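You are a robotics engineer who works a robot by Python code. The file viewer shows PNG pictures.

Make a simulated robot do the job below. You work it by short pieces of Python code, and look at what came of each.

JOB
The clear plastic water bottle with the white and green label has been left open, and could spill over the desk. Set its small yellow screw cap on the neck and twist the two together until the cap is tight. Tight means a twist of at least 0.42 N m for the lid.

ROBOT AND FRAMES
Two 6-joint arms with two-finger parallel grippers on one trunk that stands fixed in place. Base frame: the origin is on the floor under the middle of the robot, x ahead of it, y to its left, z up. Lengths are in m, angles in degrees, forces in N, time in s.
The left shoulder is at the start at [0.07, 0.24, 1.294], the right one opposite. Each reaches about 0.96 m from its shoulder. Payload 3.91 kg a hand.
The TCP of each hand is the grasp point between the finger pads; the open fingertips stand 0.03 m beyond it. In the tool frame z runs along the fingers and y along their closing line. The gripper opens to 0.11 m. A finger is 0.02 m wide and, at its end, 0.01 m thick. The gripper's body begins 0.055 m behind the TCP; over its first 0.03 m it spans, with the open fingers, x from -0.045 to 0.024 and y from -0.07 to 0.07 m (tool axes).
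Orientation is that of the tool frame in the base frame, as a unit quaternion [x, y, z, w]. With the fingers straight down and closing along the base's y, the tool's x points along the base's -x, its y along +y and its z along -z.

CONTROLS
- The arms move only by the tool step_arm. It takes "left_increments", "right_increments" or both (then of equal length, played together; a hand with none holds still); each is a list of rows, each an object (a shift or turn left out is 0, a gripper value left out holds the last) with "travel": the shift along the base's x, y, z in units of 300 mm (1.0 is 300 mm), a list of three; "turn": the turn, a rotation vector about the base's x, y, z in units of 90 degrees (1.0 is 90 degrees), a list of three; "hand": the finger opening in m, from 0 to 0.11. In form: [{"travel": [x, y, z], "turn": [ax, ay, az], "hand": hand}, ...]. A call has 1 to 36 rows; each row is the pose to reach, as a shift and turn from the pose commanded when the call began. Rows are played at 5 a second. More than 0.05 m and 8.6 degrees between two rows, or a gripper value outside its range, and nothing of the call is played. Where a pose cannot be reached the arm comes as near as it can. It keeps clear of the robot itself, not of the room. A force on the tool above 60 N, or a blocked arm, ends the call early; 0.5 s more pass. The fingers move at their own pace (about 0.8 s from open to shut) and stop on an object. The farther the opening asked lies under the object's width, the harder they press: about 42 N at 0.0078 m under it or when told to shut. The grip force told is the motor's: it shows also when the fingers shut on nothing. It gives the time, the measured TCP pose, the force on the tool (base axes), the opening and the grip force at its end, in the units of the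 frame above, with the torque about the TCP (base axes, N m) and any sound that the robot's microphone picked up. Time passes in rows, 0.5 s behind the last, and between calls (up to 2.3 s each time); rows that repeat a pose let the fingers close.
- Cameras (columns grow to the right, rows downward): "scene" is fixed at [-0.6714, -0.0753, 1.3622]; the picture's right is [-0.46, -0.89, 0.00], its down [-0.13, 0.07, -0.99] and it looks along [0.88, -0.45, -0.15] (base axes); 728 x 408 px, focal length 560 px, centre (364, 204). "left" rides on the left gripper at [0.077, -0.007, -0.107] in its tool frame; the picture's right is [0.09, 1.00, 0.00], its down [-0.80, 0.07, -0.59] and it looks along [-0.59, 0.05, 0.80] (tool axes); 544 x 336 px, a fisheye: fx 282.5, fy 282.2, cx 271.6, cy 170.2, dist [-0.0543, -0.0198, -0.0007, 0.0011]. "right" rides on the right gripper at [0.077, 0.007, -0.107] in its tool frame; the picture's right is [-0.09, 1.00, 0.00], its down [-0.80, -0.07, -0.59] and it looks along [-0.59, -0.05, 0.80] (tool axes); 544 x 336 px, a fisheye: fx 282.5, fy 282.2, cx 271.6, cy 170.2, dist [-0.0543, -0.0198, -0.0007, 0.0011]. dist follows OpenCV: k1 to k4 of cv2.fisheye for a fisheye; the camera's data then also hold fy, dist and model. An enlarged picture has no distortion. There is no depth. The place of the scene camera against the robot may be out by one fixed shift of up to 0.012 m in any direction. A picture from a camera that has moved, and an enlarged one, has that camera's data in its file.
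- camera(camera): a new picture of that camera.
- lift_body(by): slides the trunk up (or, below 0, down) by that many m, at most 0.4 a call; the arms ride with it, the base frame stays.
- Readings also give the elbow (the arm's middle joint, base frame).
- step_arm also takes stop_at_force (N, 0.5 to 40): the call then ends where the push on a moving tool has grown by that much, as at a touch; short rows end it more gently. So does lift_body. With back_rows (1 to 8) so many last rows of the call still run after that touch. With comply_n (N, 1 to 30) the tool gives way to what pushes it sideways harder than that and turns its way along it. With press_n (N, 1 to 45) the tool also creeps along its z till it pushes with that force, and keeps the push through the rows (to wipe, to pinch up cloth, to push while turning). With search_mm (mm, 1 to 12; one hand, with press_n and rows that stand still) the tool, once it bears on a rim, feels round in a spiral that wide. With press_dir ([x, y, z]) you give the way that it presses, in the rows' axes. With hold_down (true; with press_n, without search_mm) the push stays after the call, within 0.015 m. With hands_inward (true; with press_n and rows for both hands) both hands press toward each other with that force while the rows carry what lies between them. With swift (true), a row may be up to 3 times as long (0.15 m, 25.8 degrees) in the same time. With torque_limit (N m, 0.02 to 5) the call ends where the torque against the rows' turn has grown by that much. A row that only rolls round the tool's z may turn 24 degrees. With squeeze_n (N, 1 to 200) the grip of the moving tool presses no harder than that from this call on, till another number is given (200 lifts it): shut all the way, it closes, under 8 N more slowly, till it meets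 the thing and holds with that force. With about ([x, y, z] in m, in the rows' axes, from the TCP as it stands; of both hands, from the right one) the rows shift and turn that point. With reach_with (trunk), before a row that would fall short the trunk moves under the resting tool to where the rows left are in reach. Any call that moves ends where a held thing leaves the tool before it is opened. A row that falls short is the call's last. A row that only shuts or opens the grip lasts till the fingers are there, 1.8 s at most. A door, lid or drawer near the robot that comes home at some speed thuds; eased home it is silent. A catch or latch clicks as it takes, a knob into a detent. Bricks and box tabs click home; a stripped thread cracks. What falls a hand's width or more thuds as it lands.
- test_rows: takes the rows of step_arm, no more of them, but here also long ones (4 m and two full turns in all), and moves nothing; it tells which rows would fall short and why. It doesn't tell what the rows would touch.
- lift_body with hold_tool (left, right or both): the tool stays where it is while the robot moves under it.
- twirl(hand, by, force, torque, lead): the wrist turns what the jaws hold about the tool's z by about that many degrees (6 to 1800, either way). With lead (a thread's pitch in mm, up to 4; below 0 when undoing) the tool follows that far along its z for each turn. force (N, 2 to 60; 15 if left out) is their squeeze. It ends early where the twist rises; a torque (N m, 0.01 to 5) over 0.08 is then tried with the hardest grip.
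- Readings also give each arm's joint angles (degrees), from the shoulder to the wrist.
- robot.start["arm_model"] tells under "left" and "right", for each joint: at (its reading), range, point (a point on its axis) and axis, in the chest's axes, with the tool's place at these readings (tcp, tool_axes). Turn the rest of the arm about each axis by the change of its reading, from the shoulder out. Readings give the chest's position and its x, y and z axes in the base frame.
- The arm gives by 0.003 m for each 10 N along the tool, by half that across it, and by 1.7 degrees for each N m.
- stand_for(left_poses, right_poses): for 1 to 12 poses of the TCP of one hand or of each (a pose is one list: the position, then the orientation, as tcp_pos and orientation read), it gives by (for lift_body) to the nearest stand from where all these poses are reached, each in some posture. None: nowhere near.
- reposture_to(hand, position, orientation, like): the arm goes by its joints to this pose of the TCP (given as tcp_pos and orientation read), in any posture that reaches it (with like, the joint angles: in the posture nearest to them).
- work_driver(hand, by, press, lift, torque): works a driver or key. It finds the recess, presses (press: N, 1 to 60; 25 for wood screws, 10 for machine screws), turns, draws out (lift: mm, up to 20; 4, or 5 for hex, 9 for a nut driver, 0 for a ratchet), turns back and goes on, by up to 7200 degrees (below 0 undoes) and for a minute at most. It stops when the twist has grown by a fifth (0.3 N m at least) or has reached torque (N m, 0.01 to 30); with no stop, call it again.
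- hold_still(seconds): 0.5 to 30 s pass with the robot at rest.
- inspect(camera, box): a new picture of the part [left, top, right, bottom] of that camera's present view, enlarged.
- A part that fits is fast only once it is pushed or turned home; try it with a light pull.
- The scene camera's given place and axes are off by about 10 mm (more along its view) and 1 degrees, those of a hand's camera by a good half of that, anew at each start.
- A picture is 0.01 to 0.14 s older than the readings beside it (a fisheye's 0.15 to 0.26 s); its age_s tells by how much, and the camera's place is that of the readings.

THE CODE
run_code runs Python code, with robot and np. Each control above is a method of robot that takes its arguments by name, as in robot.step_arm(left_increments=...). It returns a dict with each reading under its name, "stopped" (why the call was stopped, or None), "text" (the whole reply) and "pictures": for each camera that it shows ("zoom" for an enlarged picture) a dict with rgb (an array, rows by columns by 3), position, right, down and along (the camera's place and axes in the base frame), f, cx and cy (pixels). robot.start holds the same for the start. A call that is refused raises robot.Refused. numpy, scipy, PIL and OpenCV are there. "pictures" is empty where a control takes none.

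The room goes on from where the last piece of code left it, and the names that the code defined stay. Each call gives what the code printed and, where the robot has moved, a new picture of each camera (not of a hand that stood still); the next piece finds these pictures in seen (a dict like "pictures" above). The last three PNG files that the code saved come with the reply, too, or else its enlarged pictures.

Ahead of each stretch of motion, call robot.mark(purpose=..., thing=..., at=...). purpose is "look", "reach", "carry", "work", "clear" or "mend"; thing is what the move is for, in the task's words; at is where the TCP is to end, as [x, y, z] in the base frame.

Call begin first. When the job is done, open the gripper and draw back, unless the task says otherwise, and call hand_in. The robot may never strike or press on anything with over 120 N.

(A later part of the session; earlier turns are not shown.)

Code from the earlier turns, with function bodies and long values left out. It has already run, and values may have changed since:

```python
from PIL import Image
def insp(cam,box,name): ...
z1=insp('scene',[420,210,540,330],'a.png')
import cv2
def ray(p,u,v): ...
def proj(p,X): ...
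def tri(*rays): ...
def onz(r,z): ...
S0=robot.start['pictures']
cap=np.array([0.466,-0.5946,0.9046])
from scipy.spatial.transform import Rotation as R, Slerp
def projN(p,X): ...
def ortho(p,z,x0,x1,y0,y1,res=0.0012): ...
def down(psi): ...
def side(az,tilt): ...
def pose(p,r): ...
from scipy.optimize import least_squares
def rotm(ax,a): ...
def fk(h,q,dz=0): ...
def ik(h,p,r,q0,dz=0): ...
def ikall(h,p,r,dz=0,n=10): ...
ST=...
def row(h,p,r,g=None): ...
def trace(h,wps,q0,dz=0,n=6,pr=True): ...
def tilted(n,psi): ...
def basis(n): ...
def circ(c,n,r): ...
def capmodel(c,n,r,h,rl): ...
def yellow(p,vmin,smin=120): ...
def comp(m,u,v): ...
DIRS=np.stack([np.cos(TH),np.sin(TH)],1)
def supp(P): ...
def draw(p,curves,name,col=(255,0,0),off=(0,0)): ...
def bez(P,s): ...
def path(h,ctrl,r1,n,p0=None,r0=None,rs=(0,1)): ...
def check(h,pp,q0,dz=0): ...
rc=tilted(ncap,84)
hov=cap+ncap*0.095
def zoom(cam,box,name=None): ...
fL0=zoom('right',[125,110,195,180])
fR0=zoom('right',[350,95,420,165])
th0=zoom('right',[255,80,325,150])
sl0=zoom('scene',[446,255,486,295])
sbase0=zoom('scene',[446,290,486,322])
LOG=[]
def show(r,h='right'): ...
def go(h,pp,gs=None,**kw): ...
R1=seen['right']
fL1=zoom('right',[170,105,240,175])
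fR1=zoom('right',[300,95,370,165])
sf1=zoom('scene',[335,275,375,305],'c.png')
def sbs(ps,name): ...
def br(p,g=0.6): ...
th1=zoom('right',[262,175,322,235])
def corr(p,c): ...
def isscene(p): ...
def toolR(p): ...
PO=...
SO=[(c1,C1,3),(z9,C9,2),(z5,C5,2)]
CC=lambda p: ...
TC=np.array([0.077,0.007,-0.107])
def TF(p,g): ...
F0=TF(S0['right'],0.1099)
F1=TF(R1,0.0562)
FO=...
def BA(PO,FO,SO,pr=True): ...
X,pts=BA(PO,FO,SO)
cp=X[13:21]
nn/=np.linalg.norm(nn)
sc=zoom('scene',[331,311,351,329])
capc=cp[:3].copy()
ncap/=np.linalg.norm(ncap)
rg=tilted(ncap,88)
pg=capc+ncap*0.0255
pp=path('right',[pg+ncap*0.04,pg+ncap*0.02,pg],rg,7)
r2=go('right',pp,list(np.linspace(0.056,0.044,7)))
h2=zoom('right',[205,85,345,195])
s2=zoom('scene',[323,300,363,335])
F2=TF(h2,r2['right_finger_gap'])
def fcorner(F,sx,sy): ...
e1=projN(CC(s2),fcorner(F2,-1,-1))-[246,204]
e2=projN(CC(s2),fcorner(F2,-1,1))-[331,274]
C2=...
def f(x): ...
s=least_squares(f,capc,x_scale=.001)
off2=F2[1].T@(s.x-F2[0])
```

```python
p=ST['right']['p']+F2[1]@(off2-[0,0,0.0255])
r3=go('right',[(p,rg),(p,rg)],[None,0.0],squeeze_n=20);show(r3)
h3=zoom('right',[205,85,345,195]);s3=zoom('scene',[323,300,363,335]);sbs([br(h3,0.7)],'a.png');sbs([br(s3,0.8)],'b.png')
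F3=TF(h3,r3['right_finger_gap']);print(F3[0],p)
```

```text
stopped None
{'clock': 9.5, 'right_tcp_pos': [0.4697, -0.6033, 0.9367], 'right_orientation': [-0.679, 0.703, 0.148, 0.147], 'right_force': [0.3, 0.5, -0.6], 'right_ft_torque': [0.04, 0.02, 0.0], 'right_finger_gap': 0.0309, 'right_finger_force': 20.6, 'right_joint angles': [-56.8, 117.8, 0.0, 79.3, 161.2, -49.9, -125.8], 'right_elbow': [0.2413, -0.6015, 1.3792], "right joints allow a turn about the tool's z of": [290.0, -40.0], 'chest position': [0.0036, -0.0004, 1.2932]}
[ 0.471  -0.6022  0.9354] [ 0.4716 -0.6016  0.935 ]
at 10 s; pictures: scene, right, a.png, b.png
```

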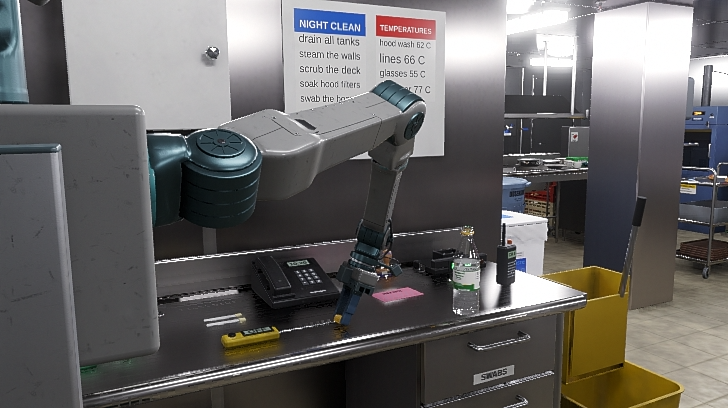

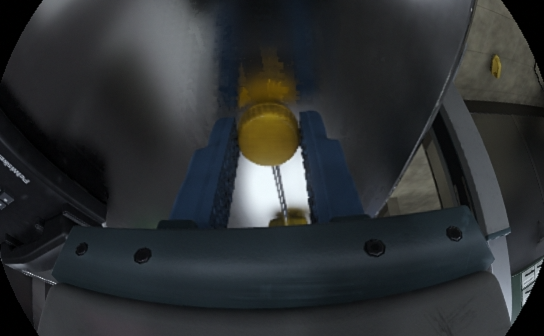

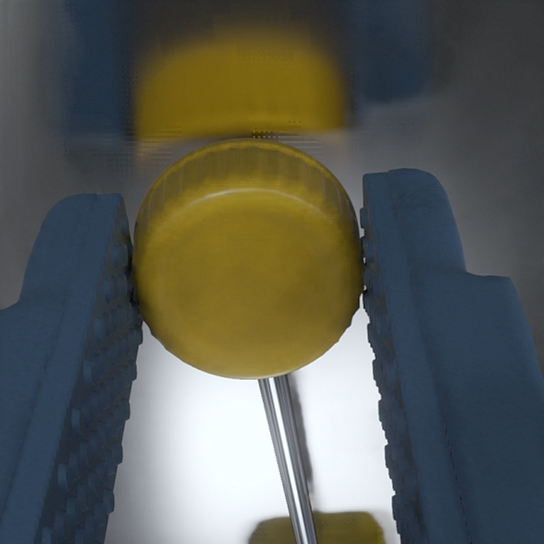

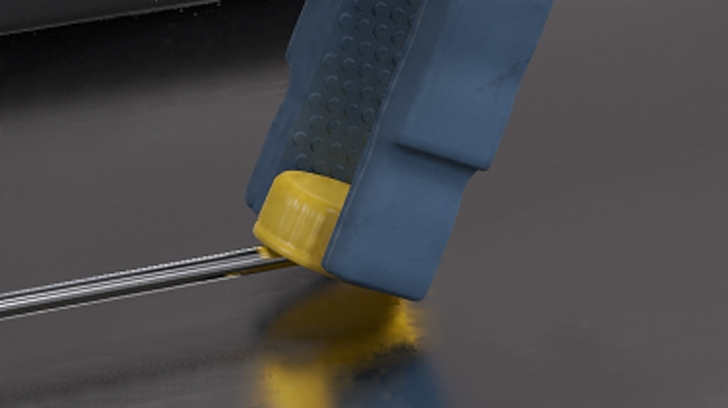

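```python
neck=pts['top'].copy()
ph=neck+[0,0,0.032+0.042]
p0=ST['right']['p']
pp=path('right',[p0+[0.0,-0.035,0.11],[0.56,-0.70,1.20],[0.43,-0.88,1.225],ph],down(56),17,rs=(0.04,0.95))
qh=check('right',pp,r3['right_joint angles'])
def dbot(P): return np.hypot(np.hypot(*(P[:2]-neck[:2])),max(0,P[2]-neck[2]))
print([(round(dbot(p+r.apply([0,0,0.032])),3),round(dbot(p+r.apply([0.09,0,-0.1])),3)) for p,r in pp])
t=robot.test_rows(right_increments=[row('right',p,r) for p,r in pp])['text'];print(t)
if 'every row' in t:
    robot.mark(purpose='carry',thing='small yellow screw cap',at=[float(a) for a in neck+[0,0,0.027]])
    r4=go('right',pp);show(r4)
    h4=zoom('right',[205,55,335,185]);s4=zoom('scene',[446,196,490,242]);sbs([br(h4,0.7)],'a.png');sbs([br(s4,0.8)],'b.png')
    F4=TF(h4,r4['right_finger_gap']);print(F4,ph)
```

```text
[ 0.472 -0.605  0.945] [ -56.  118.    0.   79.  161.  -51. -125.] 0.0 [ 0.24 -0.6   1.39]
[ 0.473 -0.61   0.961] [ -53.  116.    0.   79.  157.  -53. -122.] 0.0 [ 0.23 -0.61  1.39]
[ 0.476 -0.619  0.984] [ -48.  115.    0.   79.  151.  -55. -116.] 0.0 [ 0.21 -0.61  1.4 ]
[ 0.481 -0.63   1.011] [ -43.  114.    0.   79.  146.  -58. -110.] 0.0 [ 0.2  -0.62  1.4 ]
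[ 0.486 -0.646  1.043] [ -38.  113.    0.   77.  142.  -62. -106.] 0.0 [ 0.19 -0.62  1.41]
[ 0.491 -0.666  1.076] [ -35.  113.    0.   75.  140.  -66. -103.] 0.0 [ 0.18 -0.62  1.42]
[ 0.494 -0.691  1.108] [ -33.  114.    0.   71.  139.  -70. -101.] 0.0 [ 0.18 -0.62  1.42]
[ 0.493 -0.72   1.137] [ -31.  115.    0.   66.  138.  -74. -100.] 0.0 [ 0.18 -0.61  1.43]
[ 0.486 -0.751  1.162] [ -31.  115.    0.   61.  137.  -78. -100.] 0.0 [ 0.18 -0.61  1.43]
[ 0.476 -0.784  1.181] [ -31.  115.    0.   55.  136.  -81. -101.] 0.0 [ 0.18 -0.61  1.43]
[ 0.462 -0.815  1.193] [ -32.  115.    0.   50.  135.  -83. -102.] 0.0 [ 0.18 -0.61  1.43]
[ 0.447 -0.842  1.2  ] [ -33.  115.    0.   45.  134.  -84. -103.] 0.0 [ 0.18 -0.61  1.43]
[ 0.433 -0.864  1.202] [ -34.  114.    0.   42.  133.  -85. -104.] 0.0 [ 0.18 -0.62  1.42]
[ 0.42  -0.879  1.2  ] [ -34.  113.    0.   40.  132.  -84. -104.] 0.0 [ 0.18 -0.62  1.42]
[ 0.412 -0.889  1.196] [ -34.  112.    0.   39.  130.  -84. -103.] 0.0 [ 0.17 -0.62  1.41]
[ 0.406 -0.894  1.192] [ -34.  112.    0.   39.  129.  -84. -103.] 0.0 [ 0.17 -0.62  1.41]
[ 0.404 -0.896  1.189] [ -34.  111.    0.   39.  129.  -83. -103.] 0.0 [ 0.17 -0.62  1.41]
[(np.float64(0.312), np.float64(0.18)), (np.float64(0.306), np.float64(0.176)), (np.float64(0.298), np.float64(0.169)), (np.float64(0.288), np.float64(0.16)), (np.float64(0.273), np.float64(0.149)), (np.float64(0.255), np.float64(0.138)), (np.float64(0.232), np.float64(0.133)), (np.float64(0.204), np.float64(0.136)), (np.float64(0.173), np.float64(0.144)), (np.float64(0.142), np.float64(0.156)), (np.float64(0.114), np.float64(0.169)), (np.float64(0.089), np.float64(0.181)), (np.float64(0.071), np.float64(0.19)), (np.float64(0.058), np.float64(0.196)), (np.float64(0.05), np.float64(0.198)), (np.float64(0.045), np.float64(0.197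)), (np.float64(0.042), np.float64(0.196))]
every row is in reach
stopped None
{'clock': 14.4, 'right_tcp_pos': [0.402, -0.8967, 1.1897], 'right_orientation': [-0.47, 0.883, 0.002, -0.003], 'right_force': [-0.9, -0.3, -0.1], 'right_ft_torque': [-0.01, 0.03, 0.01], 'right_finger_gap': 0.0308, 'right_finger_force': 20.4, 'right_joint angles': [-32.0, 110.8, 0.0, 39.3, 127.1, -84.2, -102.7], 'right_elbow': [0.1651, -0.6242, 1.4064], "right joints allow a turn about the tool's z of": [270.0, -70.0], 'chest position': [0.0031, -0.0009, 1.2932]}
(array([ 0.4026, -0.8956,  1.1902]), array([[-0.5589, -0.8292, -0.003 ],
       [-0.8293,  0.5589,  0.0012],
       [ 0.0007,  0.0031, -1.    ]]), 0.0308) [ 0.4039 -0.896   1.1887]
at 14 s; pictures: scene, right, a.png, b.png
```

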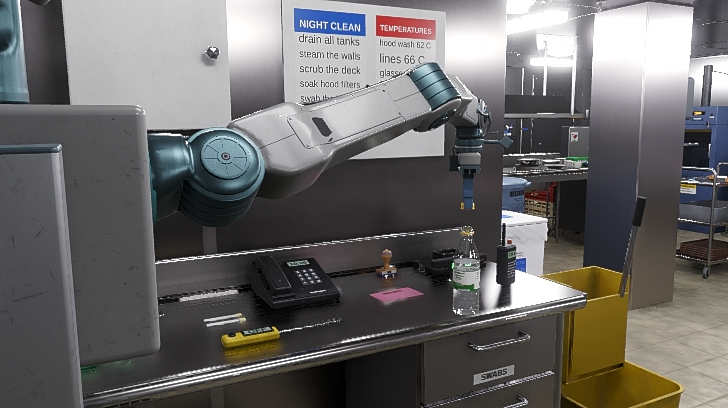

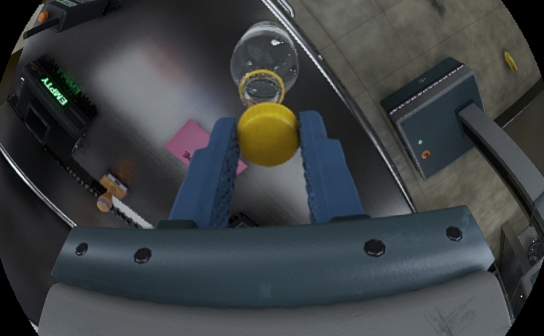

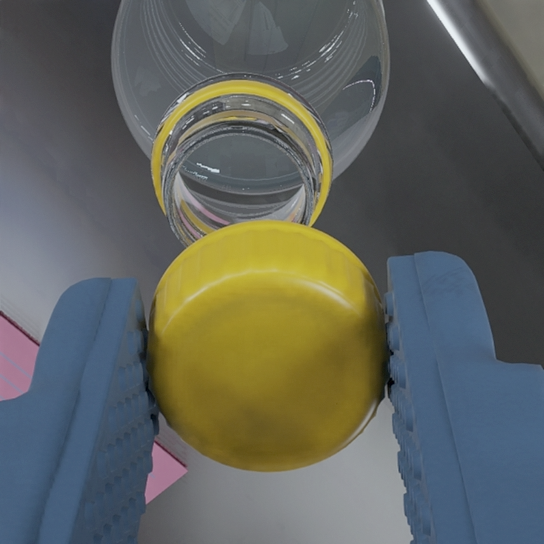

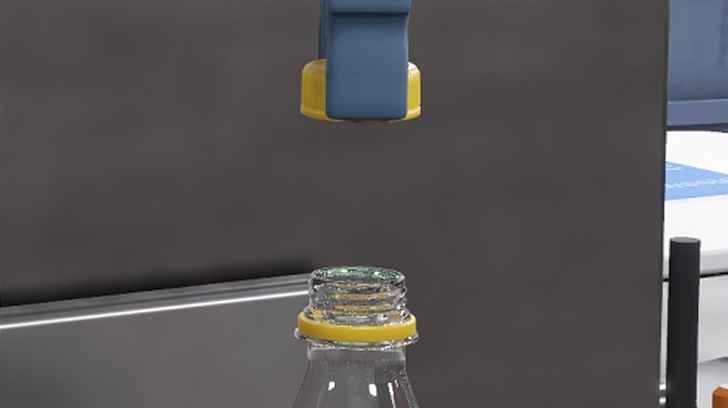

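```python
sA=zoom('scene',[453,196,483,216]);sB=zoom('scene',[452,222,482,242]);hB=zoom('right',[230,58,294,122]);hA=zoom('right',[228,93,308,173])
def ymask(p,vmin=60):
    a=p['rgb'].astype(float);y=(a[...,0]+a[...,1])/2-a[...,2]
    return y
def big(m):
    m=cv2.morphologyEx(m.astype(np.uint8),cv2.MORPH_OPEN,np.ones((3,3),np.uint8))
    n,l,st,_=cv2.connectedComponentsWithStats(m);return l,st
def pts_of(m,minarea=200):
    l,st=big(m);keep=[i for i in range(1,len(st)) if st[i,4]>minarea];ys,xs=np.nonzero(np.isin(l,keep));return np.stack([xs,ys],1).astype(float)
PA=pts_of(ymask(sA)>45);PhA=None
sbs([br(sA,0.8),br(sB,0.8)],'a.png');sbs([br(hA,0.7),br(hB,0.7)],'b.png')
sbs([(ymask(hA)>25).astype(np.uint8)*255,(ymask(hB)>40).astype(np.uint8)*255],'c.png')
```

```text
at 14 s; pictures: a.png, b.png, c.png
```

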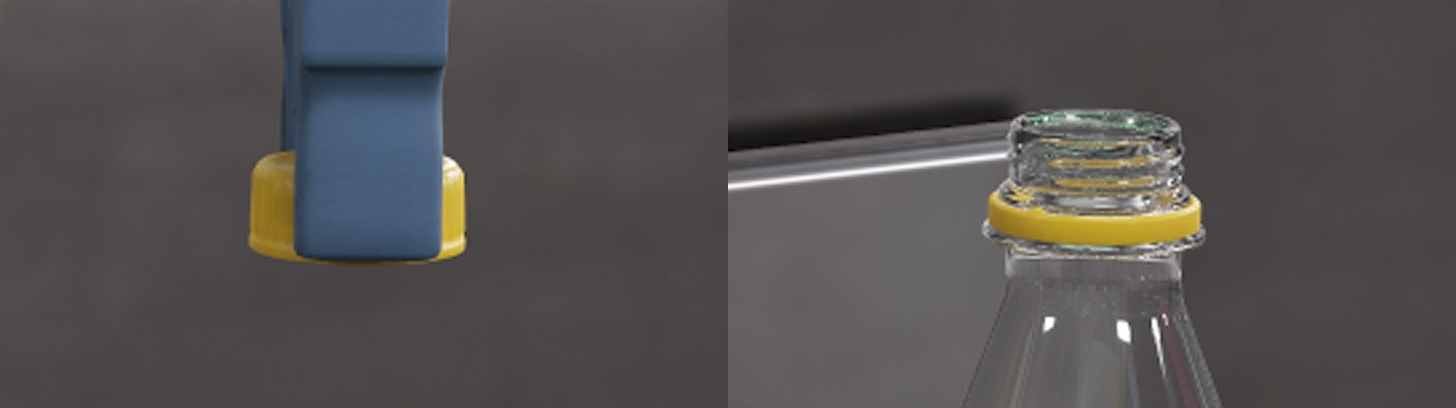

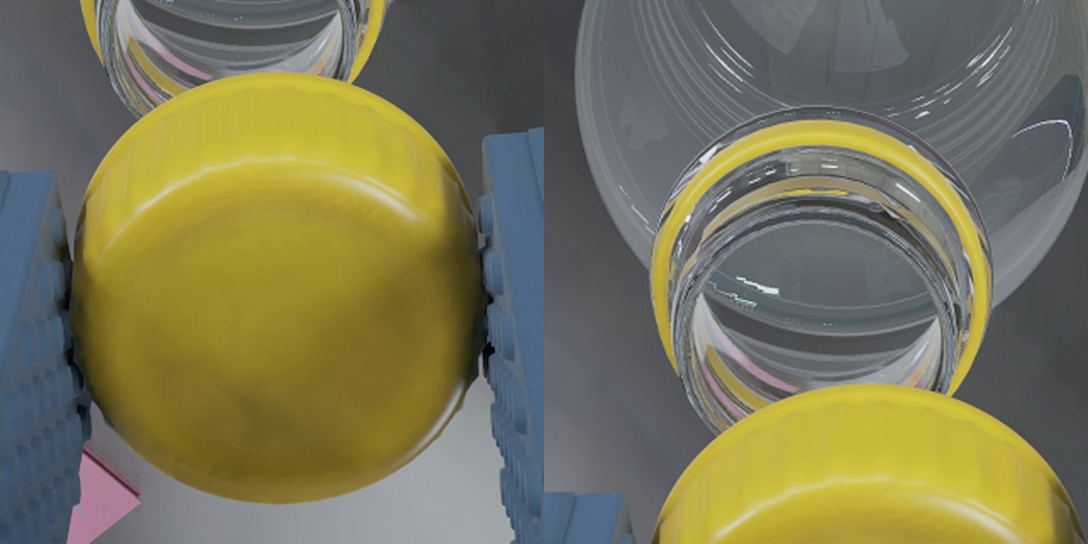

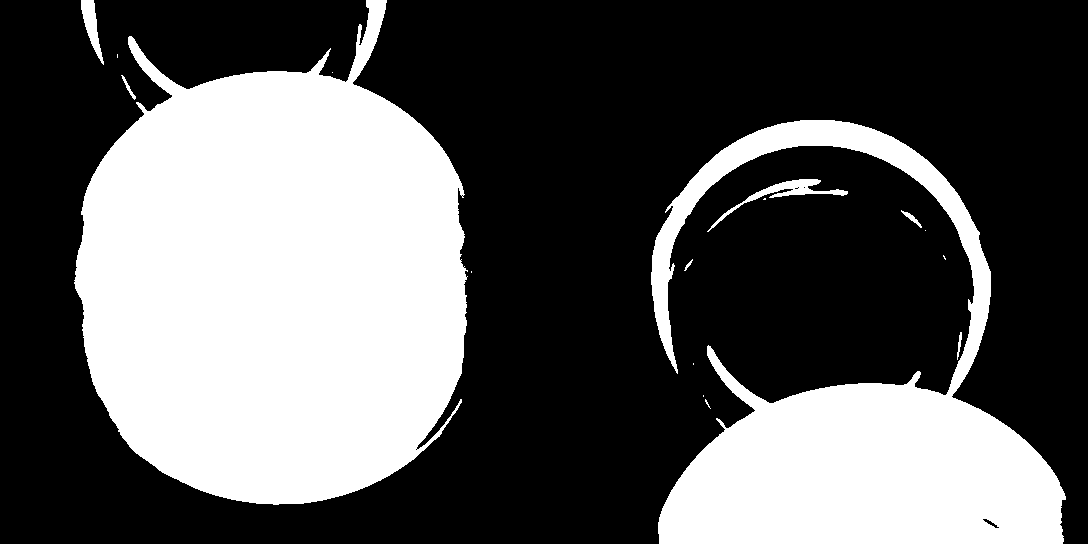

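```python
m=ymask(hA)>25;m=cv2.morphologyEx(m.astype(np.uint8),cv2.MORPH_OPEN,cv2.getStructuringElement(cv2.MORPH_ELLIPSE,(61,61)))
PhA=np.vstack([pts_of(m),[(71,300),(76,360),(484,290),(481,350),(464,405)]])
m=ymask(hB)>40;m[370:]=0;PhB=pts_of(m,1500)
m=ymask(sB)>60;m[:190]=0;PB=pts_of(m,1500)
selB=DIRS[:,1]<0.4
selA=DIRS[:,1]>-0.9
selsB=DIRS[:,1]>-0.7
def ringmodel(c,r,h): return [circ(c-[0,0,h/2],[0,0,1],r-0.0002),circ(c+[0,0,h/2-0.0005],[0,0,1],r)]
def f(x):
    c=F4[0]+F4[1]@x[:3];n=F4[1]@[x[3],x[4],-1];o=x[5:7]
    M=np.vstack(capmodel(c,n,cp[5]+x[12],cp[6]+x[13],cp[7]+x[14]));Mr=np.vstack(ringmodel(x[7:10],x[10],x[11]))
    return np.r_[(supp(projN(CC(hA),M))-supp(PhA))/2,(supp(projN(CC(sA),M)+o)-supp(PA))[selA],
                 (supp(projN(CC(hB),Mr))-supp(PhB))[selB]/1.5,(supp(projN(CC(sB),Mr)+o)-supp(PB))[selsB],o/3,x[12:15]/0.0001]
s=least_squares(f,np.r_[0,0,0.0255,0,0,0,0,neck-[0,0,0.0145],0.016,0.0045,0,0,0],x_scale=[.001]*3+[.05,.05,5,5]+[.001]*8,loss='soft_l1')
x=s.x;print(x,np.abs(s.fun).mean())
capT=x[:3].copy();capN=np.array([x[3],x[4],-1]);ringc=x[7:10].copy();ringr,ringh=x[10:12];soff=x[5:7].copy()
cw=F4[0]+F4[1]@capT;nw=F4[1]@capN;print('cap',cw,nw,'ring',ringc,'delta',ringc-cw)
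q=CC(sB);o,d=ray(q,1096-728-soff[0],124-soff[1]);t=(ringc[:2]-o[:2])@d[:2]/(d[:2]@d[:2]);ntop=o+t*d;print('neck top',ntop)
o,d=ray(CC(z1),316-soff[0]*z1['f']/sB['f'],342);t=(ringc[:2]-o[:2])@d[:2]/(d[:2]@d[:2]);print('base',o+t*d)
draw(CC(hB),ringmodel(ringc,ringr,ringh)+[circ(np.r_[ringc[:2],ntop[2]],[0,0,1],0.0125)],'a.png');draw(CC(hA),capmodel(cw,nw,*cp[5:8])[::2],'b.png');draw(CC(sA),capmodel(cw,nw,*cp[5:8])[::2],'c.png',off=soff)
```

```text
[-0.0004  0.0001  0.025   0.0005  0.0265 -0.0181 -3.5312  0.4071 -0.8986  1.0999  0.0158  0.0035 -0.     -0.0003 -0.    ] 0.6678733323086387
cap [ 0.4027 -0.8953  1.1653] [-0.0192  0.0132  1.0001] ring [ 0.4071 -0.8986  1.0999] delta [ 0.0044 -0.0033 -0.0653]
neck top [ 0.407  -0.8987  1.1135]
base [ 0.4069 -0.8988  0.9052]
at 14 s; pictures: a.png, b.png, c.png
```

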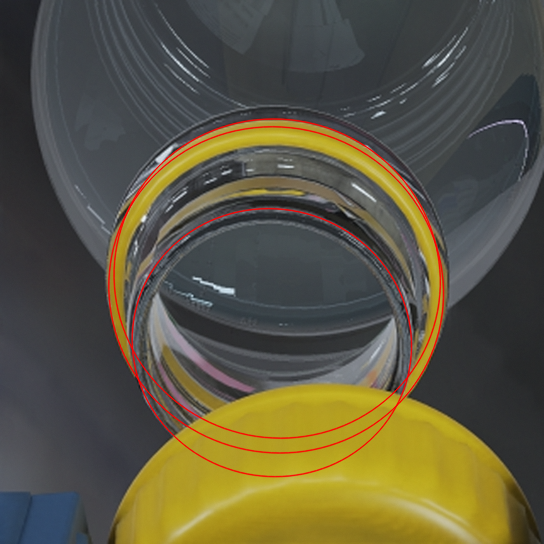

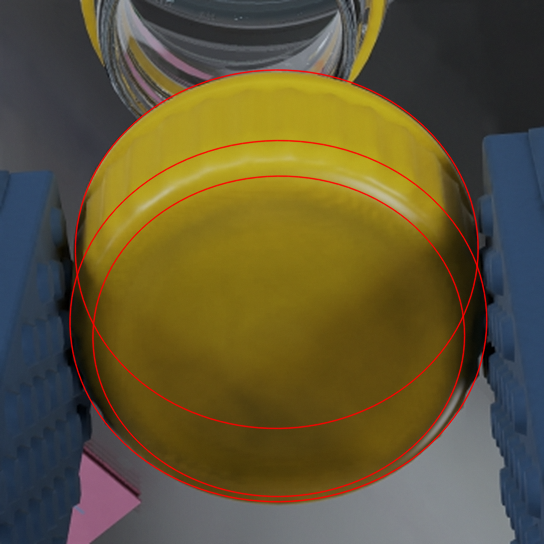

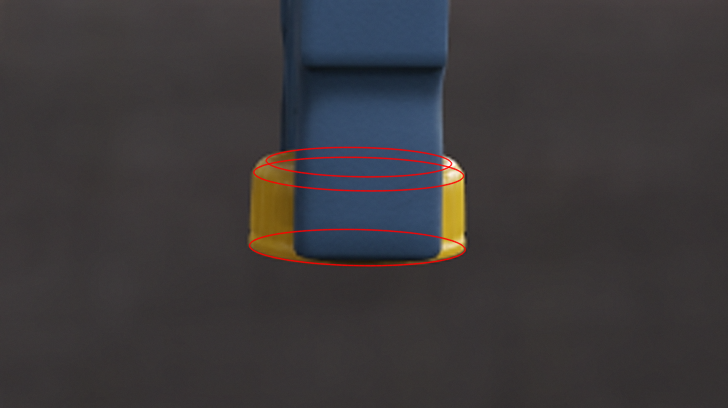

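```python
d=np.r_[ringc[:2]-cw[:2],ntop[2]+0.004+0.0064-cw[2]]
p0=ST['right']['p'];p1=p0+d
pp=path('right',[p1+[0,0,0.025],p1+[0,0,0.012],p1],down(56),6)
r5=go('right',pp);show(r5)
def look(tag=''):
    hz=zoom('right',[218,75,318,175]);sz=zoom('scene',[448,213,488,243]);sbs([br(hz,0.7)],'a.png');sbs([br(sz,0.8)],'b.png')
    F=TF(hz,LOG[-1]['right_finger_gap']);print('tool',F[0],'cmd',ST['right']['p'],'cap',F[0]+F[1]@capT,'z axis',F[1][:,2],'yaw',np.degrees(np.arctan2(-F[1][1,0],-F[1][0,0])))
    return hz,sz,F
h5,s5,F5=look()
draw(CC(h5),ringmodel(ringc,ringr,ringh),'c.png')
y=ymask(s5)>45
for v in range(100,330,10):
    u=np.nonzero(y[v])[0]
    if len(u):print(v,u.min(),u.max(),(u.min()+u.max())/2)
```

```text
stopped None
{'clock': 16.0, 'right_tcp_pos': [0.4086, -0.8997, 1.1492], 'right_orientation': [-0.47, 0.883, 0.002, -0.003], 'right_force': [0.0, -0.2, 0.9], 'right_ft_torque': [-0.01, 0.0, -0.01], 'right_finger_gap': 0.0308, 'right_finger_force': 20.2, 'right_joint angles': [-39.5, 110.7, 0.0, 38.5, 132.7, -79.5, -104.2], 'right_elbow': [0.177, -0.6213, 1.39], "right joints allow a turn about the tool's z of": [270.0, -60.0], 'chest position': [0.0034, -0.001, 1.2932]}
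tool [ 0.4074 -0.8994  1.1481] cmd [ 0.4083 -0.8993  1.1473] cap [ 0.4074 -0.899   1.1231] z axis [-0.0032  0.0021 -1.    ] yaw 56.14859576108905
100 266 436 351.0
110 263 441 352.0
120 262 441 351.5
130 262 441 351.5
140 261 441 351.0
150 261 442 351.5
160 260 441 350.5
170 264 441 352.5
180 292 424 358.0
220 390 391 390.5
240 324 346 335.0
250 267 417 342.0
260 263 442 352.5
270 263 442 352.5
280 271 441 356.0
290 310 417 363.5
at 16 s; pictures: scene, right, a.png, b.png, c.png
```

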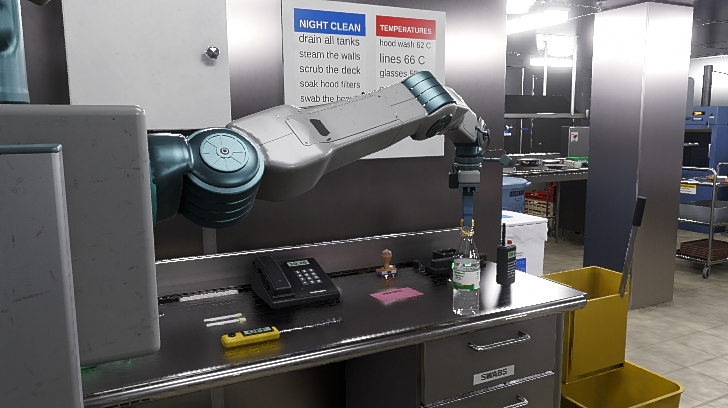

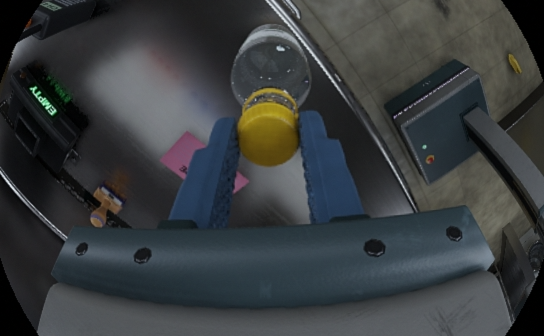

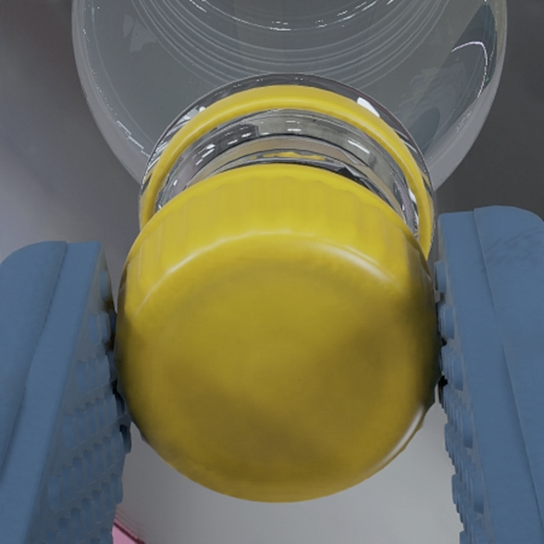

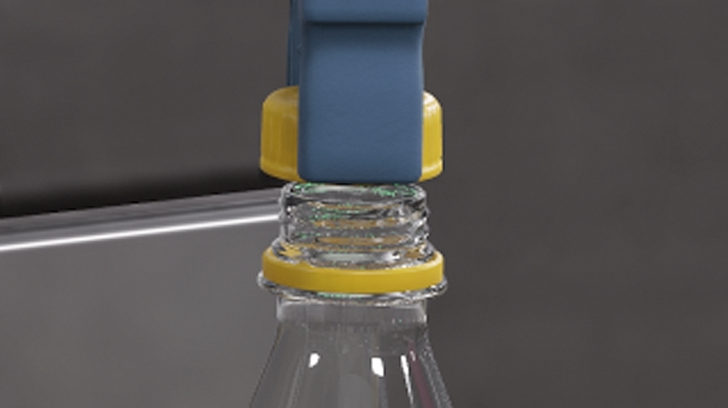

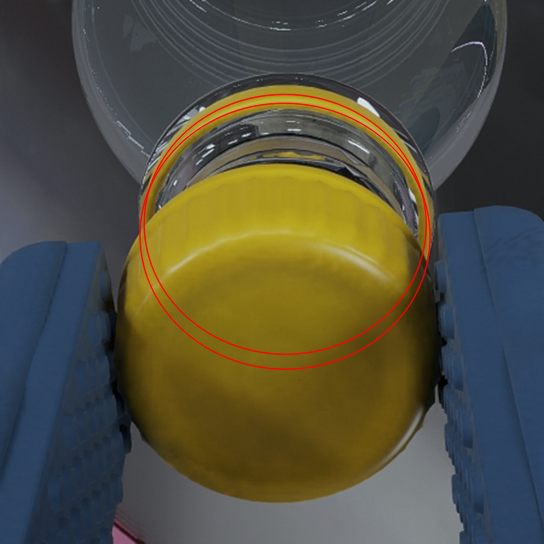

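```python
p0=ST['right']['p']+F5[1]@[0.0007,0.00015,0]
pp=[(p0-[0,0,z],down(56)) for z in (0.002,0.004,0.0055,0.007,0.0085,0.010,0.0115,0.013,0.0145)]
r6=go('right',pp,stop_at_force=3);print(r6['text'])
h6,s6,F6=look()
```

```text
clock: 18.1
left_tcp_pos: [0.4516, 0.3771, 1.2107]
left_orientation: [0.0, 1.0, 0.001, 0.0]
left_force: [-1.2, -0.2, -0.4]
left_ft_torque: [0.0, 0.01, -0.01]
left_finger_gap: 0.11
left_finger_force: 0.0
left_joint angles: [-14.4, 145.2, 0.0, 120.8, 135.1, -51.6, 21.9]
left_elbow: [0.1737, 0.4767, 1.614]
right_tcp_pos: [0.4073, -0.8998, 1.1393]
right_orientation: [-0.47, 0.883, 0.004, -0.003]
right_force: [-0.3, 0.0, 1.7]
right_ft_torque: [0.1, 0.1, 0.02]
right_finger_gap: 0.0308
right_finger_force: 20.1
right_joint angles: [-41.2, 110.7, 0.0, 38.4, 133.9, -78.8, -104.5]
right_elbow: [0.1779, -0.6264, 1.3919]
right joints allow a turn about the tool's z of: [270.0, -60.0]
trunk travel left (down, up): [-0.789, 0.151]
chest position: [0.0032, -0.0016, 1.2947]
chest axes: [[1.0, 0.0, -0.0022], [0.0, 1.0, 0.0015], [0.0022, -0.0015, 1.0]]
stopped in row 8 (right hand): the force on the tool changed by as much as was asked; the commanded pose now lies on the row's line, as far along as the tool got
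tool [ 0.4064 -0.9002  1.1388] cmd [ 0.4073 -0.8998  1.1393] cap [ 0.4064 -0.8998  1.1138] z axis [-0.0075  0.0041 -1.    ] yaw 56.01911374908959
at 18 s; pictures: scene, right, a.png, b.png
```

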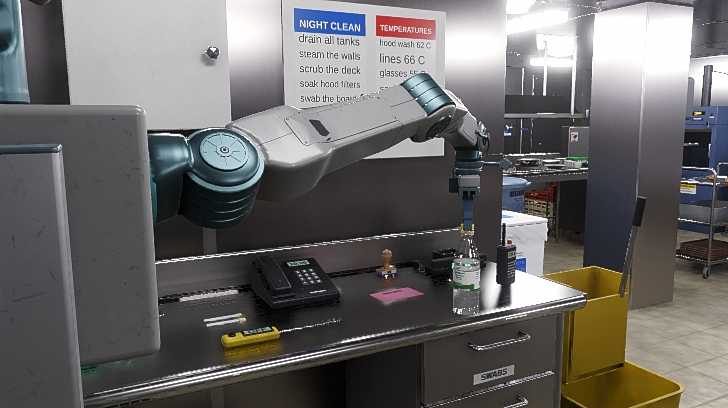

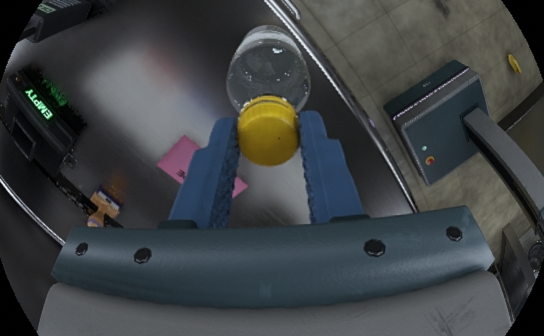

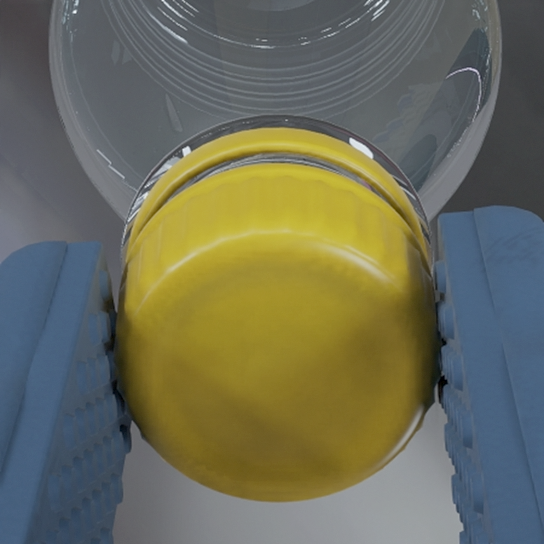

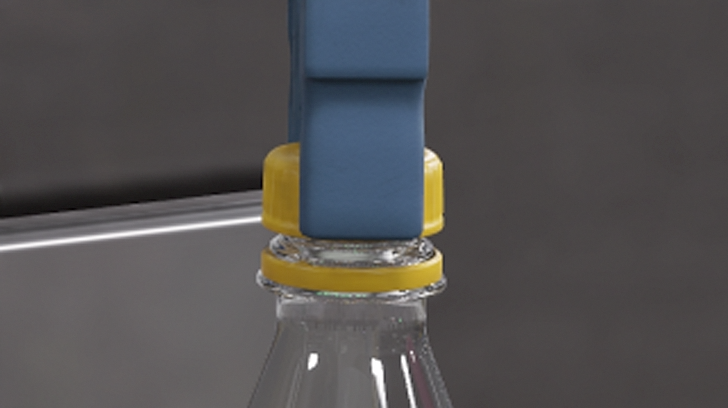

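```python
def bottle():
    sl=zoom('scene',[446,255,486,295]);sb=zoom('scene',[446,290,486,322])
    Image.fromarray(np.vstack([np.hstack([sl0['rgb'][:,150:580],sl['rgb'][:,150:580]]),np.hstack([sbase0['rgb'][:,150:580],sb['rgb'][:,150:580]])])).save('c.png')
    g=lambda p,s:cv2.cvtColor(p['rgb'],cv2.COLOR_RGB2GRAY).astype(np.float32)[s]
    s=np.s_[60:330,220:500];print('label shift px',cv2.phaseCorrelate(g(sl0,s),g(sl,s)),'mm/px',1350/sl['f'])
    return sl,sb
sl6,sb6=bottle()
```

```text
label shift px ((0.2893148588251506, -1.6141158430302767), 0.9928901275980129) mm/px 0.2361378345285989
at 18 s; pictures: c.png
```

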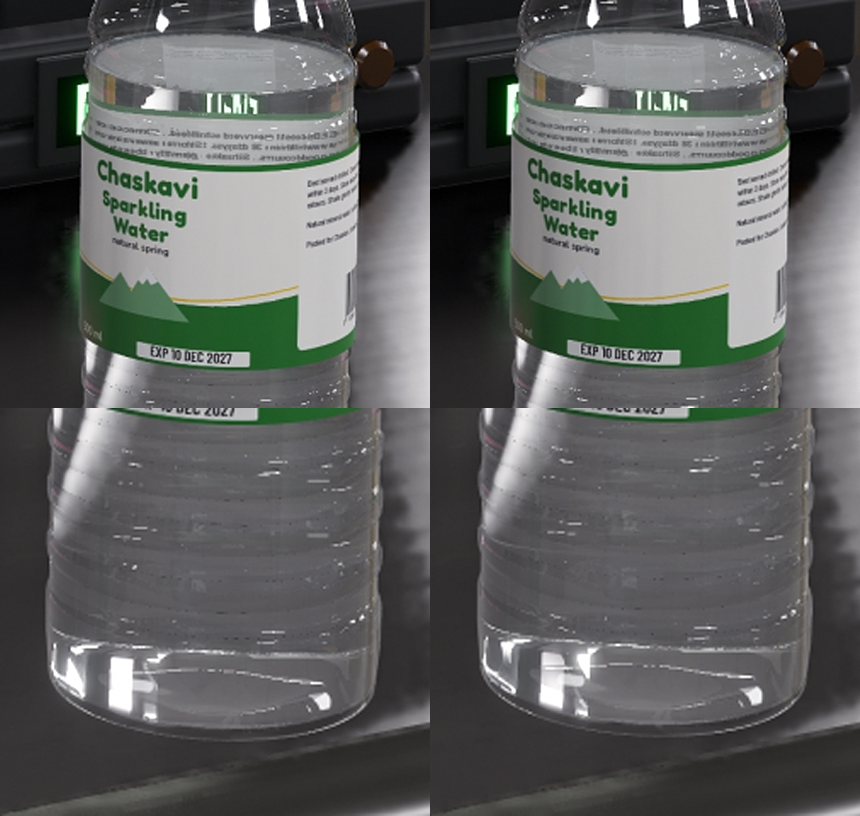

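```python
robot.mark(purpose='work',thing='small yellow screw cap',at=[0.407,-0.8995,1.135])
def turn(angs,g=None,**kw):
    rows=[dict(turn=[0,0,float(-a/90)],**({} if g is None else {'hand':g})) for a in angs]
    r=robot.step_arm(right_increments=rows,**kw);LOG.append(r)
    ST['right']=dict(p=np.array(r['right_tcp_pos']),r=R.from_quat(r['right_orientation']))
    print('\n'.join(l for l in r['text'].split('\n') if not l.startswith(('left','chest','trunk'))))
    return r
angs=np.cumsum([4,8]+[12]*19+[8,4])
r7=turn(angs,press_n=10,torque_limit=0.2)
h7,s7,F7=look();sl7,sb7=bottle()
```

```text
clock: 23.4
right_tcp_pos: [0.406, -0.8997, 1.1353]
right_orientation: [0.991, -0.137, 0.002, 0.003]
right_force: [-1.6, -0.3, 8.4]
right_ft_torque: [-0.12, 0.13, 0.07]
right_finger_gap: 0.0308
right_finger_force: 20.6
right_joint angles: [-40.9, 110.3, 0.0, 39.1, 133.3, -77.4, 147.7]
right_elbow: [0.1787, -0.6246, 1.3858]
right joints allow a turn about the tool's z of: [20.0, -320.0]
tool [ 0.4063 -0.8987  1.1351] cmd [ 0.406  -0.8997  1.1353] cap [ 0.406  -0.8988  1.1101] z axis [ 0.0003 -0.0075 -1.    ] yaw 164.27604188354817
label shift px ((-0.37041936206958326, -0.0050723807049735115), 0.5053189035305761) mm/px 0.2361378345285989
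at 23 s; pictures: scene, right, a.png, b.png, c.png
```

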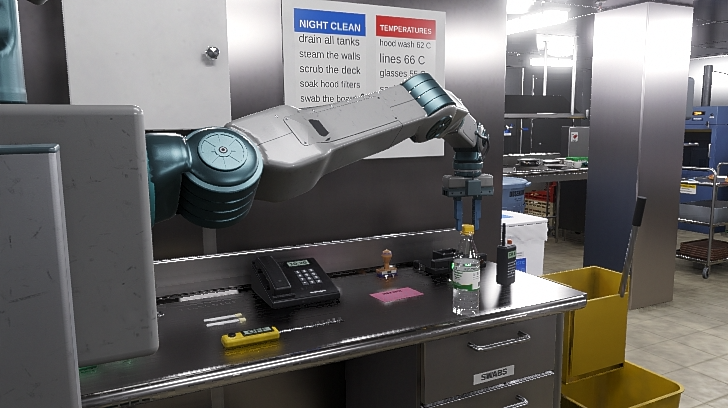

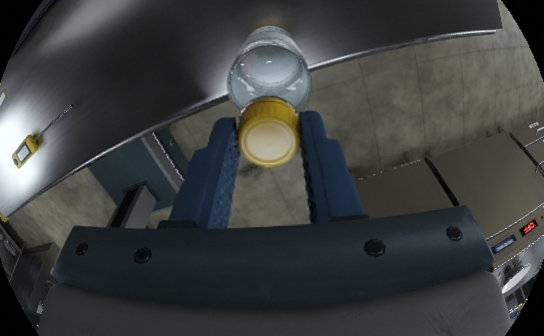

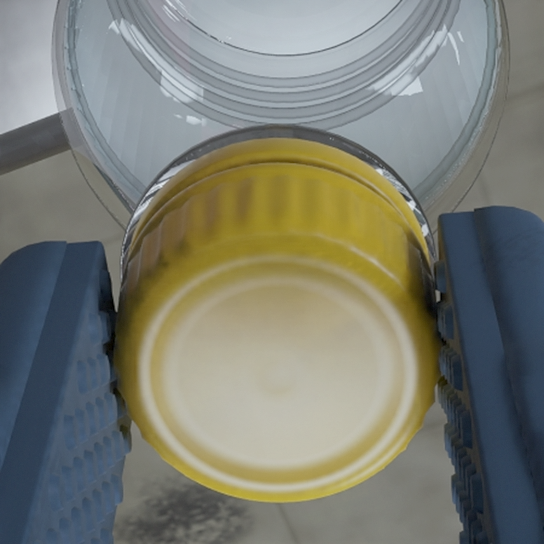

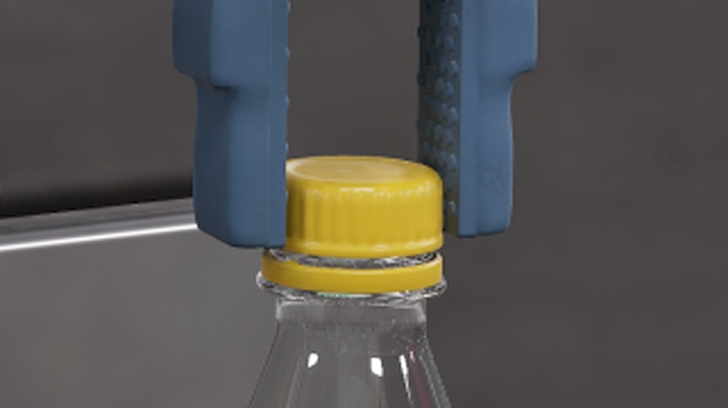

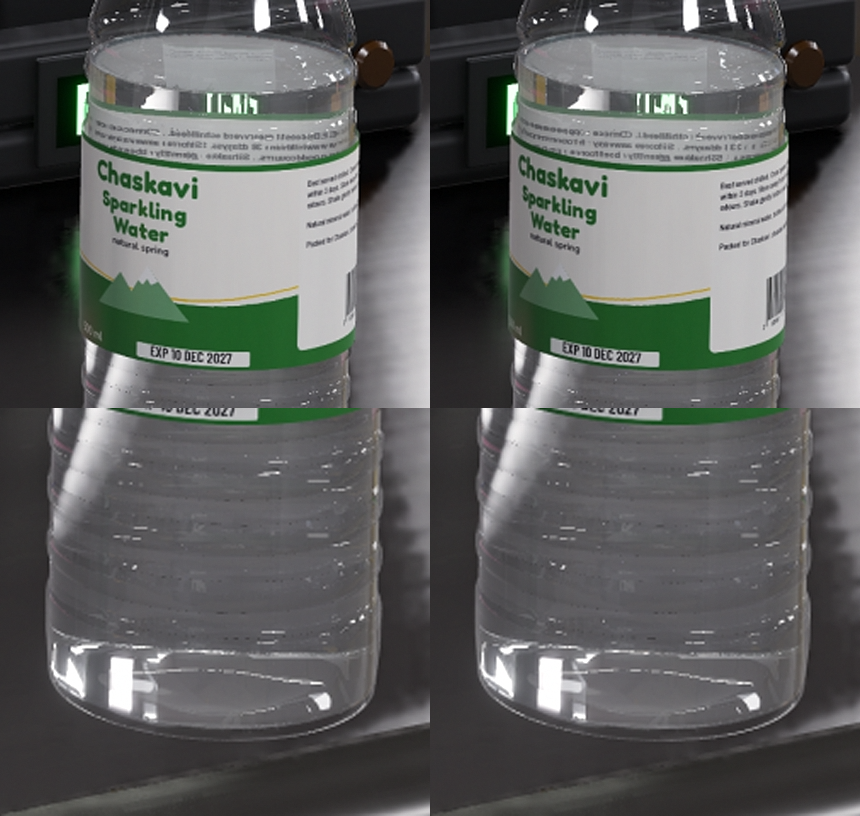

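```python
angs=np.cumsum([0,10,20]+[23]*8+[18,8])
rows=[dict(hand=0.043)]+[dict(turn=[0,0,float(a/90)],travel=[0,0,float(0.002*a/angs[-1]/0.3)]) for a in angs[1:]]
r8=robot.step_arm(right_increments=rows);LOG.append(r8);show(r8)
h8,s8,F8=look();sl8,sb8=bottle()
```

```text
stopped None
{'clock': 28.0, 'right_tcp_pos': [0.4065, -0.9015, 1.1312], 'right_orientation': [-0.374, 0.927, 0.0, 0.0], 'right_force': [0.1, -0.3, -1.0], 'right_ft_torque': [-0.01, -0.01, 0.01], 'right_finger_gap': 0.0427, 'right_finger_force': 0.0, 'right_joint angles': [-41.6, 110.3, 0.0, 38.8, 134.2, -77.5, -92.3], 'right_elbow': [0.1802, -0.6269, 1.3849], "right joints allow a turn about the tool's z of": [260.0, -80.0], 'chest position': [0.004, -0.0018, 1.2923]}
tool [ 0.4064 -0.8999  1.1314] cmd [ 0.406  -0.8997  1.1353] cap [ 0.4066 -0.8996  1.1064] z axis [ 0.     0.001 -1.   ] yaw 43.85779821353196
label shift px ((-0.3787538951039835, 0.06202283026405553), 0.5050344068817642) mm/px 0.2361378345285989
at 28 s; pictures: scene, right, a.png, b.png, c.png
```

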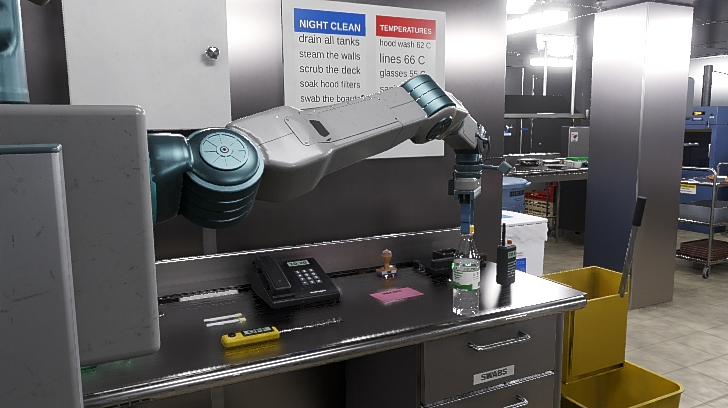

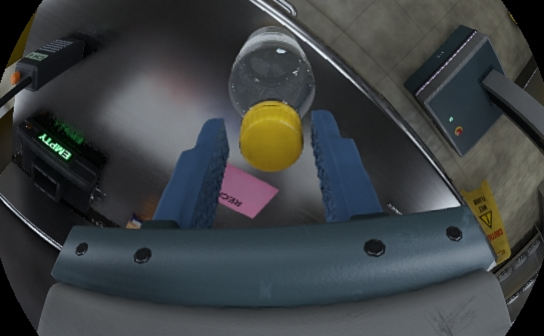

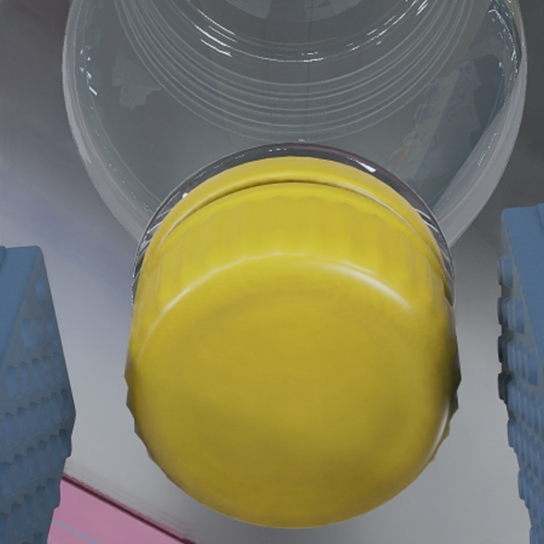

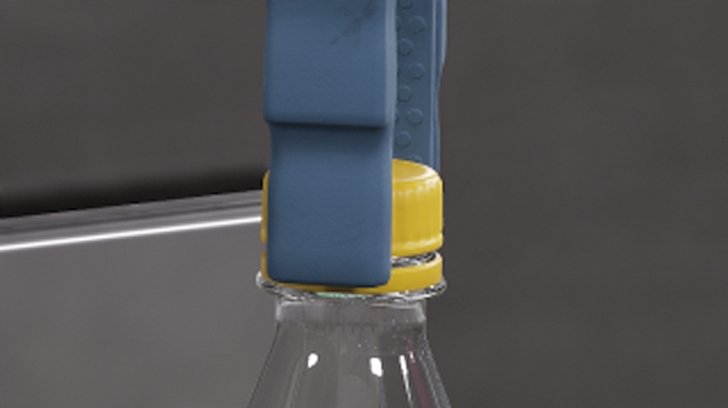

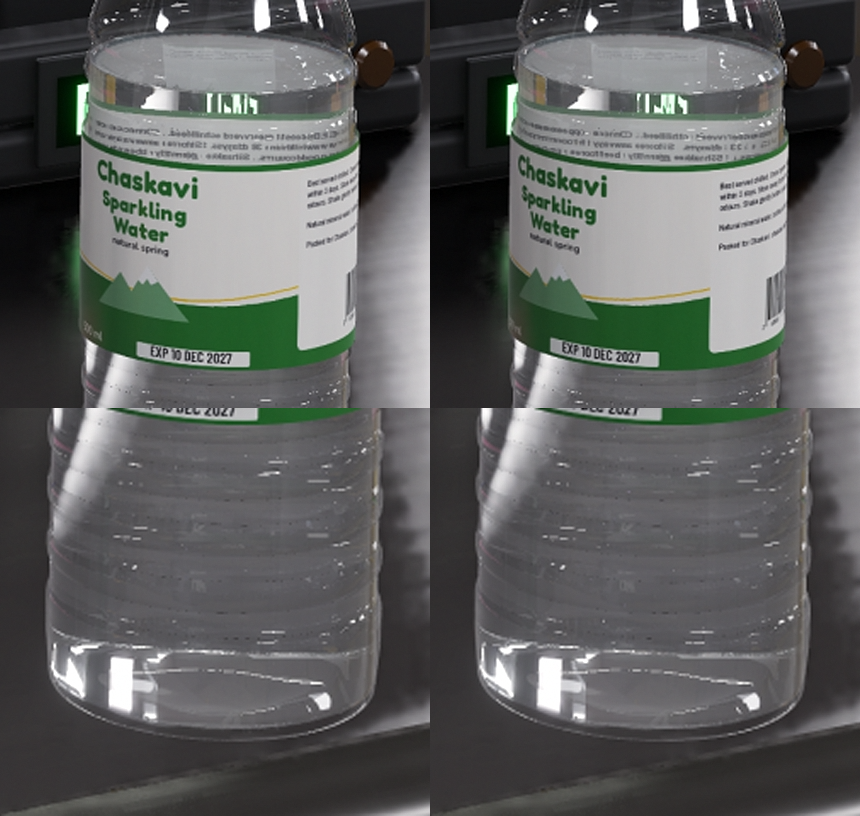

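```python
def fitcap(hz,F,zc=None):
    m=ymask(hz)>25;m=cv2.morphologyEx(m.astype(np.uint8),cv2.MORPH_CLOSE,np.ones((9,9),np.uint8));m=cv2.morphologyEx(m,cv2.MORPH_OPEN,cv2.getStructuringElement(cv2.MORPH_ELLIPSE,(41,41)))
    P=pts_of(m,5000)
    def f(x):
        c=F[0]+F[1]@x[:3];M=np.vstack(capmodel(c,[0,0,1],cp[5],cp[6]-0.0003,cp[7])+ringmodel(c-[0,0,x[3]],ringr,ringh))
        return np.r_[(supp(projN(CC(hz),M))-supp(P))/2,(x[3]-0.0108)/0.0003, 0 if zc is None else (c[2]-zc)/0.0002]
    s=least_squares(f,[0,0,0.022,0.011],x_scale=.001,loss='soft_l1');print('cap in tool',s.x,np.abs(s.fun).mean(),'world',F[0]+F[1]@s.x[:3]);return s.x[:3]
fitcap(h7,F7);fitcap(h8,F8)
c8=fitcap(h8,F8,1.1108)
for sz,F in((s5,F5),(s6,F6),(s7,F7),(s8,F8)):
    print([projN(CC(sz),F[0]+F[1]@[sx*0.0098,sy*(F[2]/2+0.009),0.03]).round(0) for sy in(1,-1) for sx in(-1,1)])
```

```text
cap in tool [-0.0012  0.0001  0.0264  0.012 ] 1.0115845022411543 world [ 0.4051 -0.8987  1.1087]
cap in tool [-0.0012  0.0014  0.0217  0.0117] 0.5171611047063948 world [ 0.4062 -0.898   1.1096]
cap in tool [-0.0009  0.0015  0.0213  0.0113] 0.5407271339620617 world [ 0.406  -0.8982  1.11  ]
[array([308., 190.]), array([422., 192.]), array([294., 143.]), array([404., 144.])]
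[array([314., 243.]), array([428., 245.]), array([300., 195.]), array([411., 196.])]
[array([508., 244.]), array([466., 223.]), array([246., 258.]), array([206., 237.])]
[array([276., 289.]), array([389., 295.]), array([333., 227.]), array([442., 233.])]
at 28 s; pictures: none, as the robot has not moved
```

```python
d=F8[1]@[-0.0008,0.0013,-0.005]
tr=[float(a) for a in d/0.3]
r9=robot.step_arm(right_increments=[dict(travel=tr),dict(travel=tr),dict(travel=tr,hand=0.0)],squeeze_n=200);LOG.append(r9);show(r9)
h9,s9,F9=look();c9=fitcap(h9,F9)
```

```text
stopped None
{'clock': 29.8, 'right_tcp_pos': [0.4069, -0.9001, 1.1359], 'right_orientation': [-0.374, 0.927, 0.001, 0.0], 'right_force': [-1.0, -0.6, 0.1], 'right_mean force': [0.03, -0.14, 0.02], 'right_ft_torque': [-0.04, -0.01, 0.01], 'right_finger_gap': 0.03, 'right_finger_force': 42.2, 'right_joint angles': [-40.6, 110.3, 0.0, 39.0, 133.4, -78.2, -92.1], 'right_elbow': [0.1776, -0.6253, 1.3878], "right joints allow a turn about the tool's z of": [260.0, -80.0], 'chest position': [0.0039, -0.0018, 1.2923]}
tool [ 0.4069 -0.9008  1.1366] cmd [ 0.406  -0.8997  1.1353] cap [ 0.4071 -0.9004  1.1116] z axis [-0.0002  0.0038 -1.    ] yaw 43.9301737465357
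cap in tool [-0.0013 -0.0001  0.0278  0.0127] 1.0236697272741833 world [ 0.4079 -0.8999  1.1088]
at 30 s; pictures: scene, right, a.png, b.png
```

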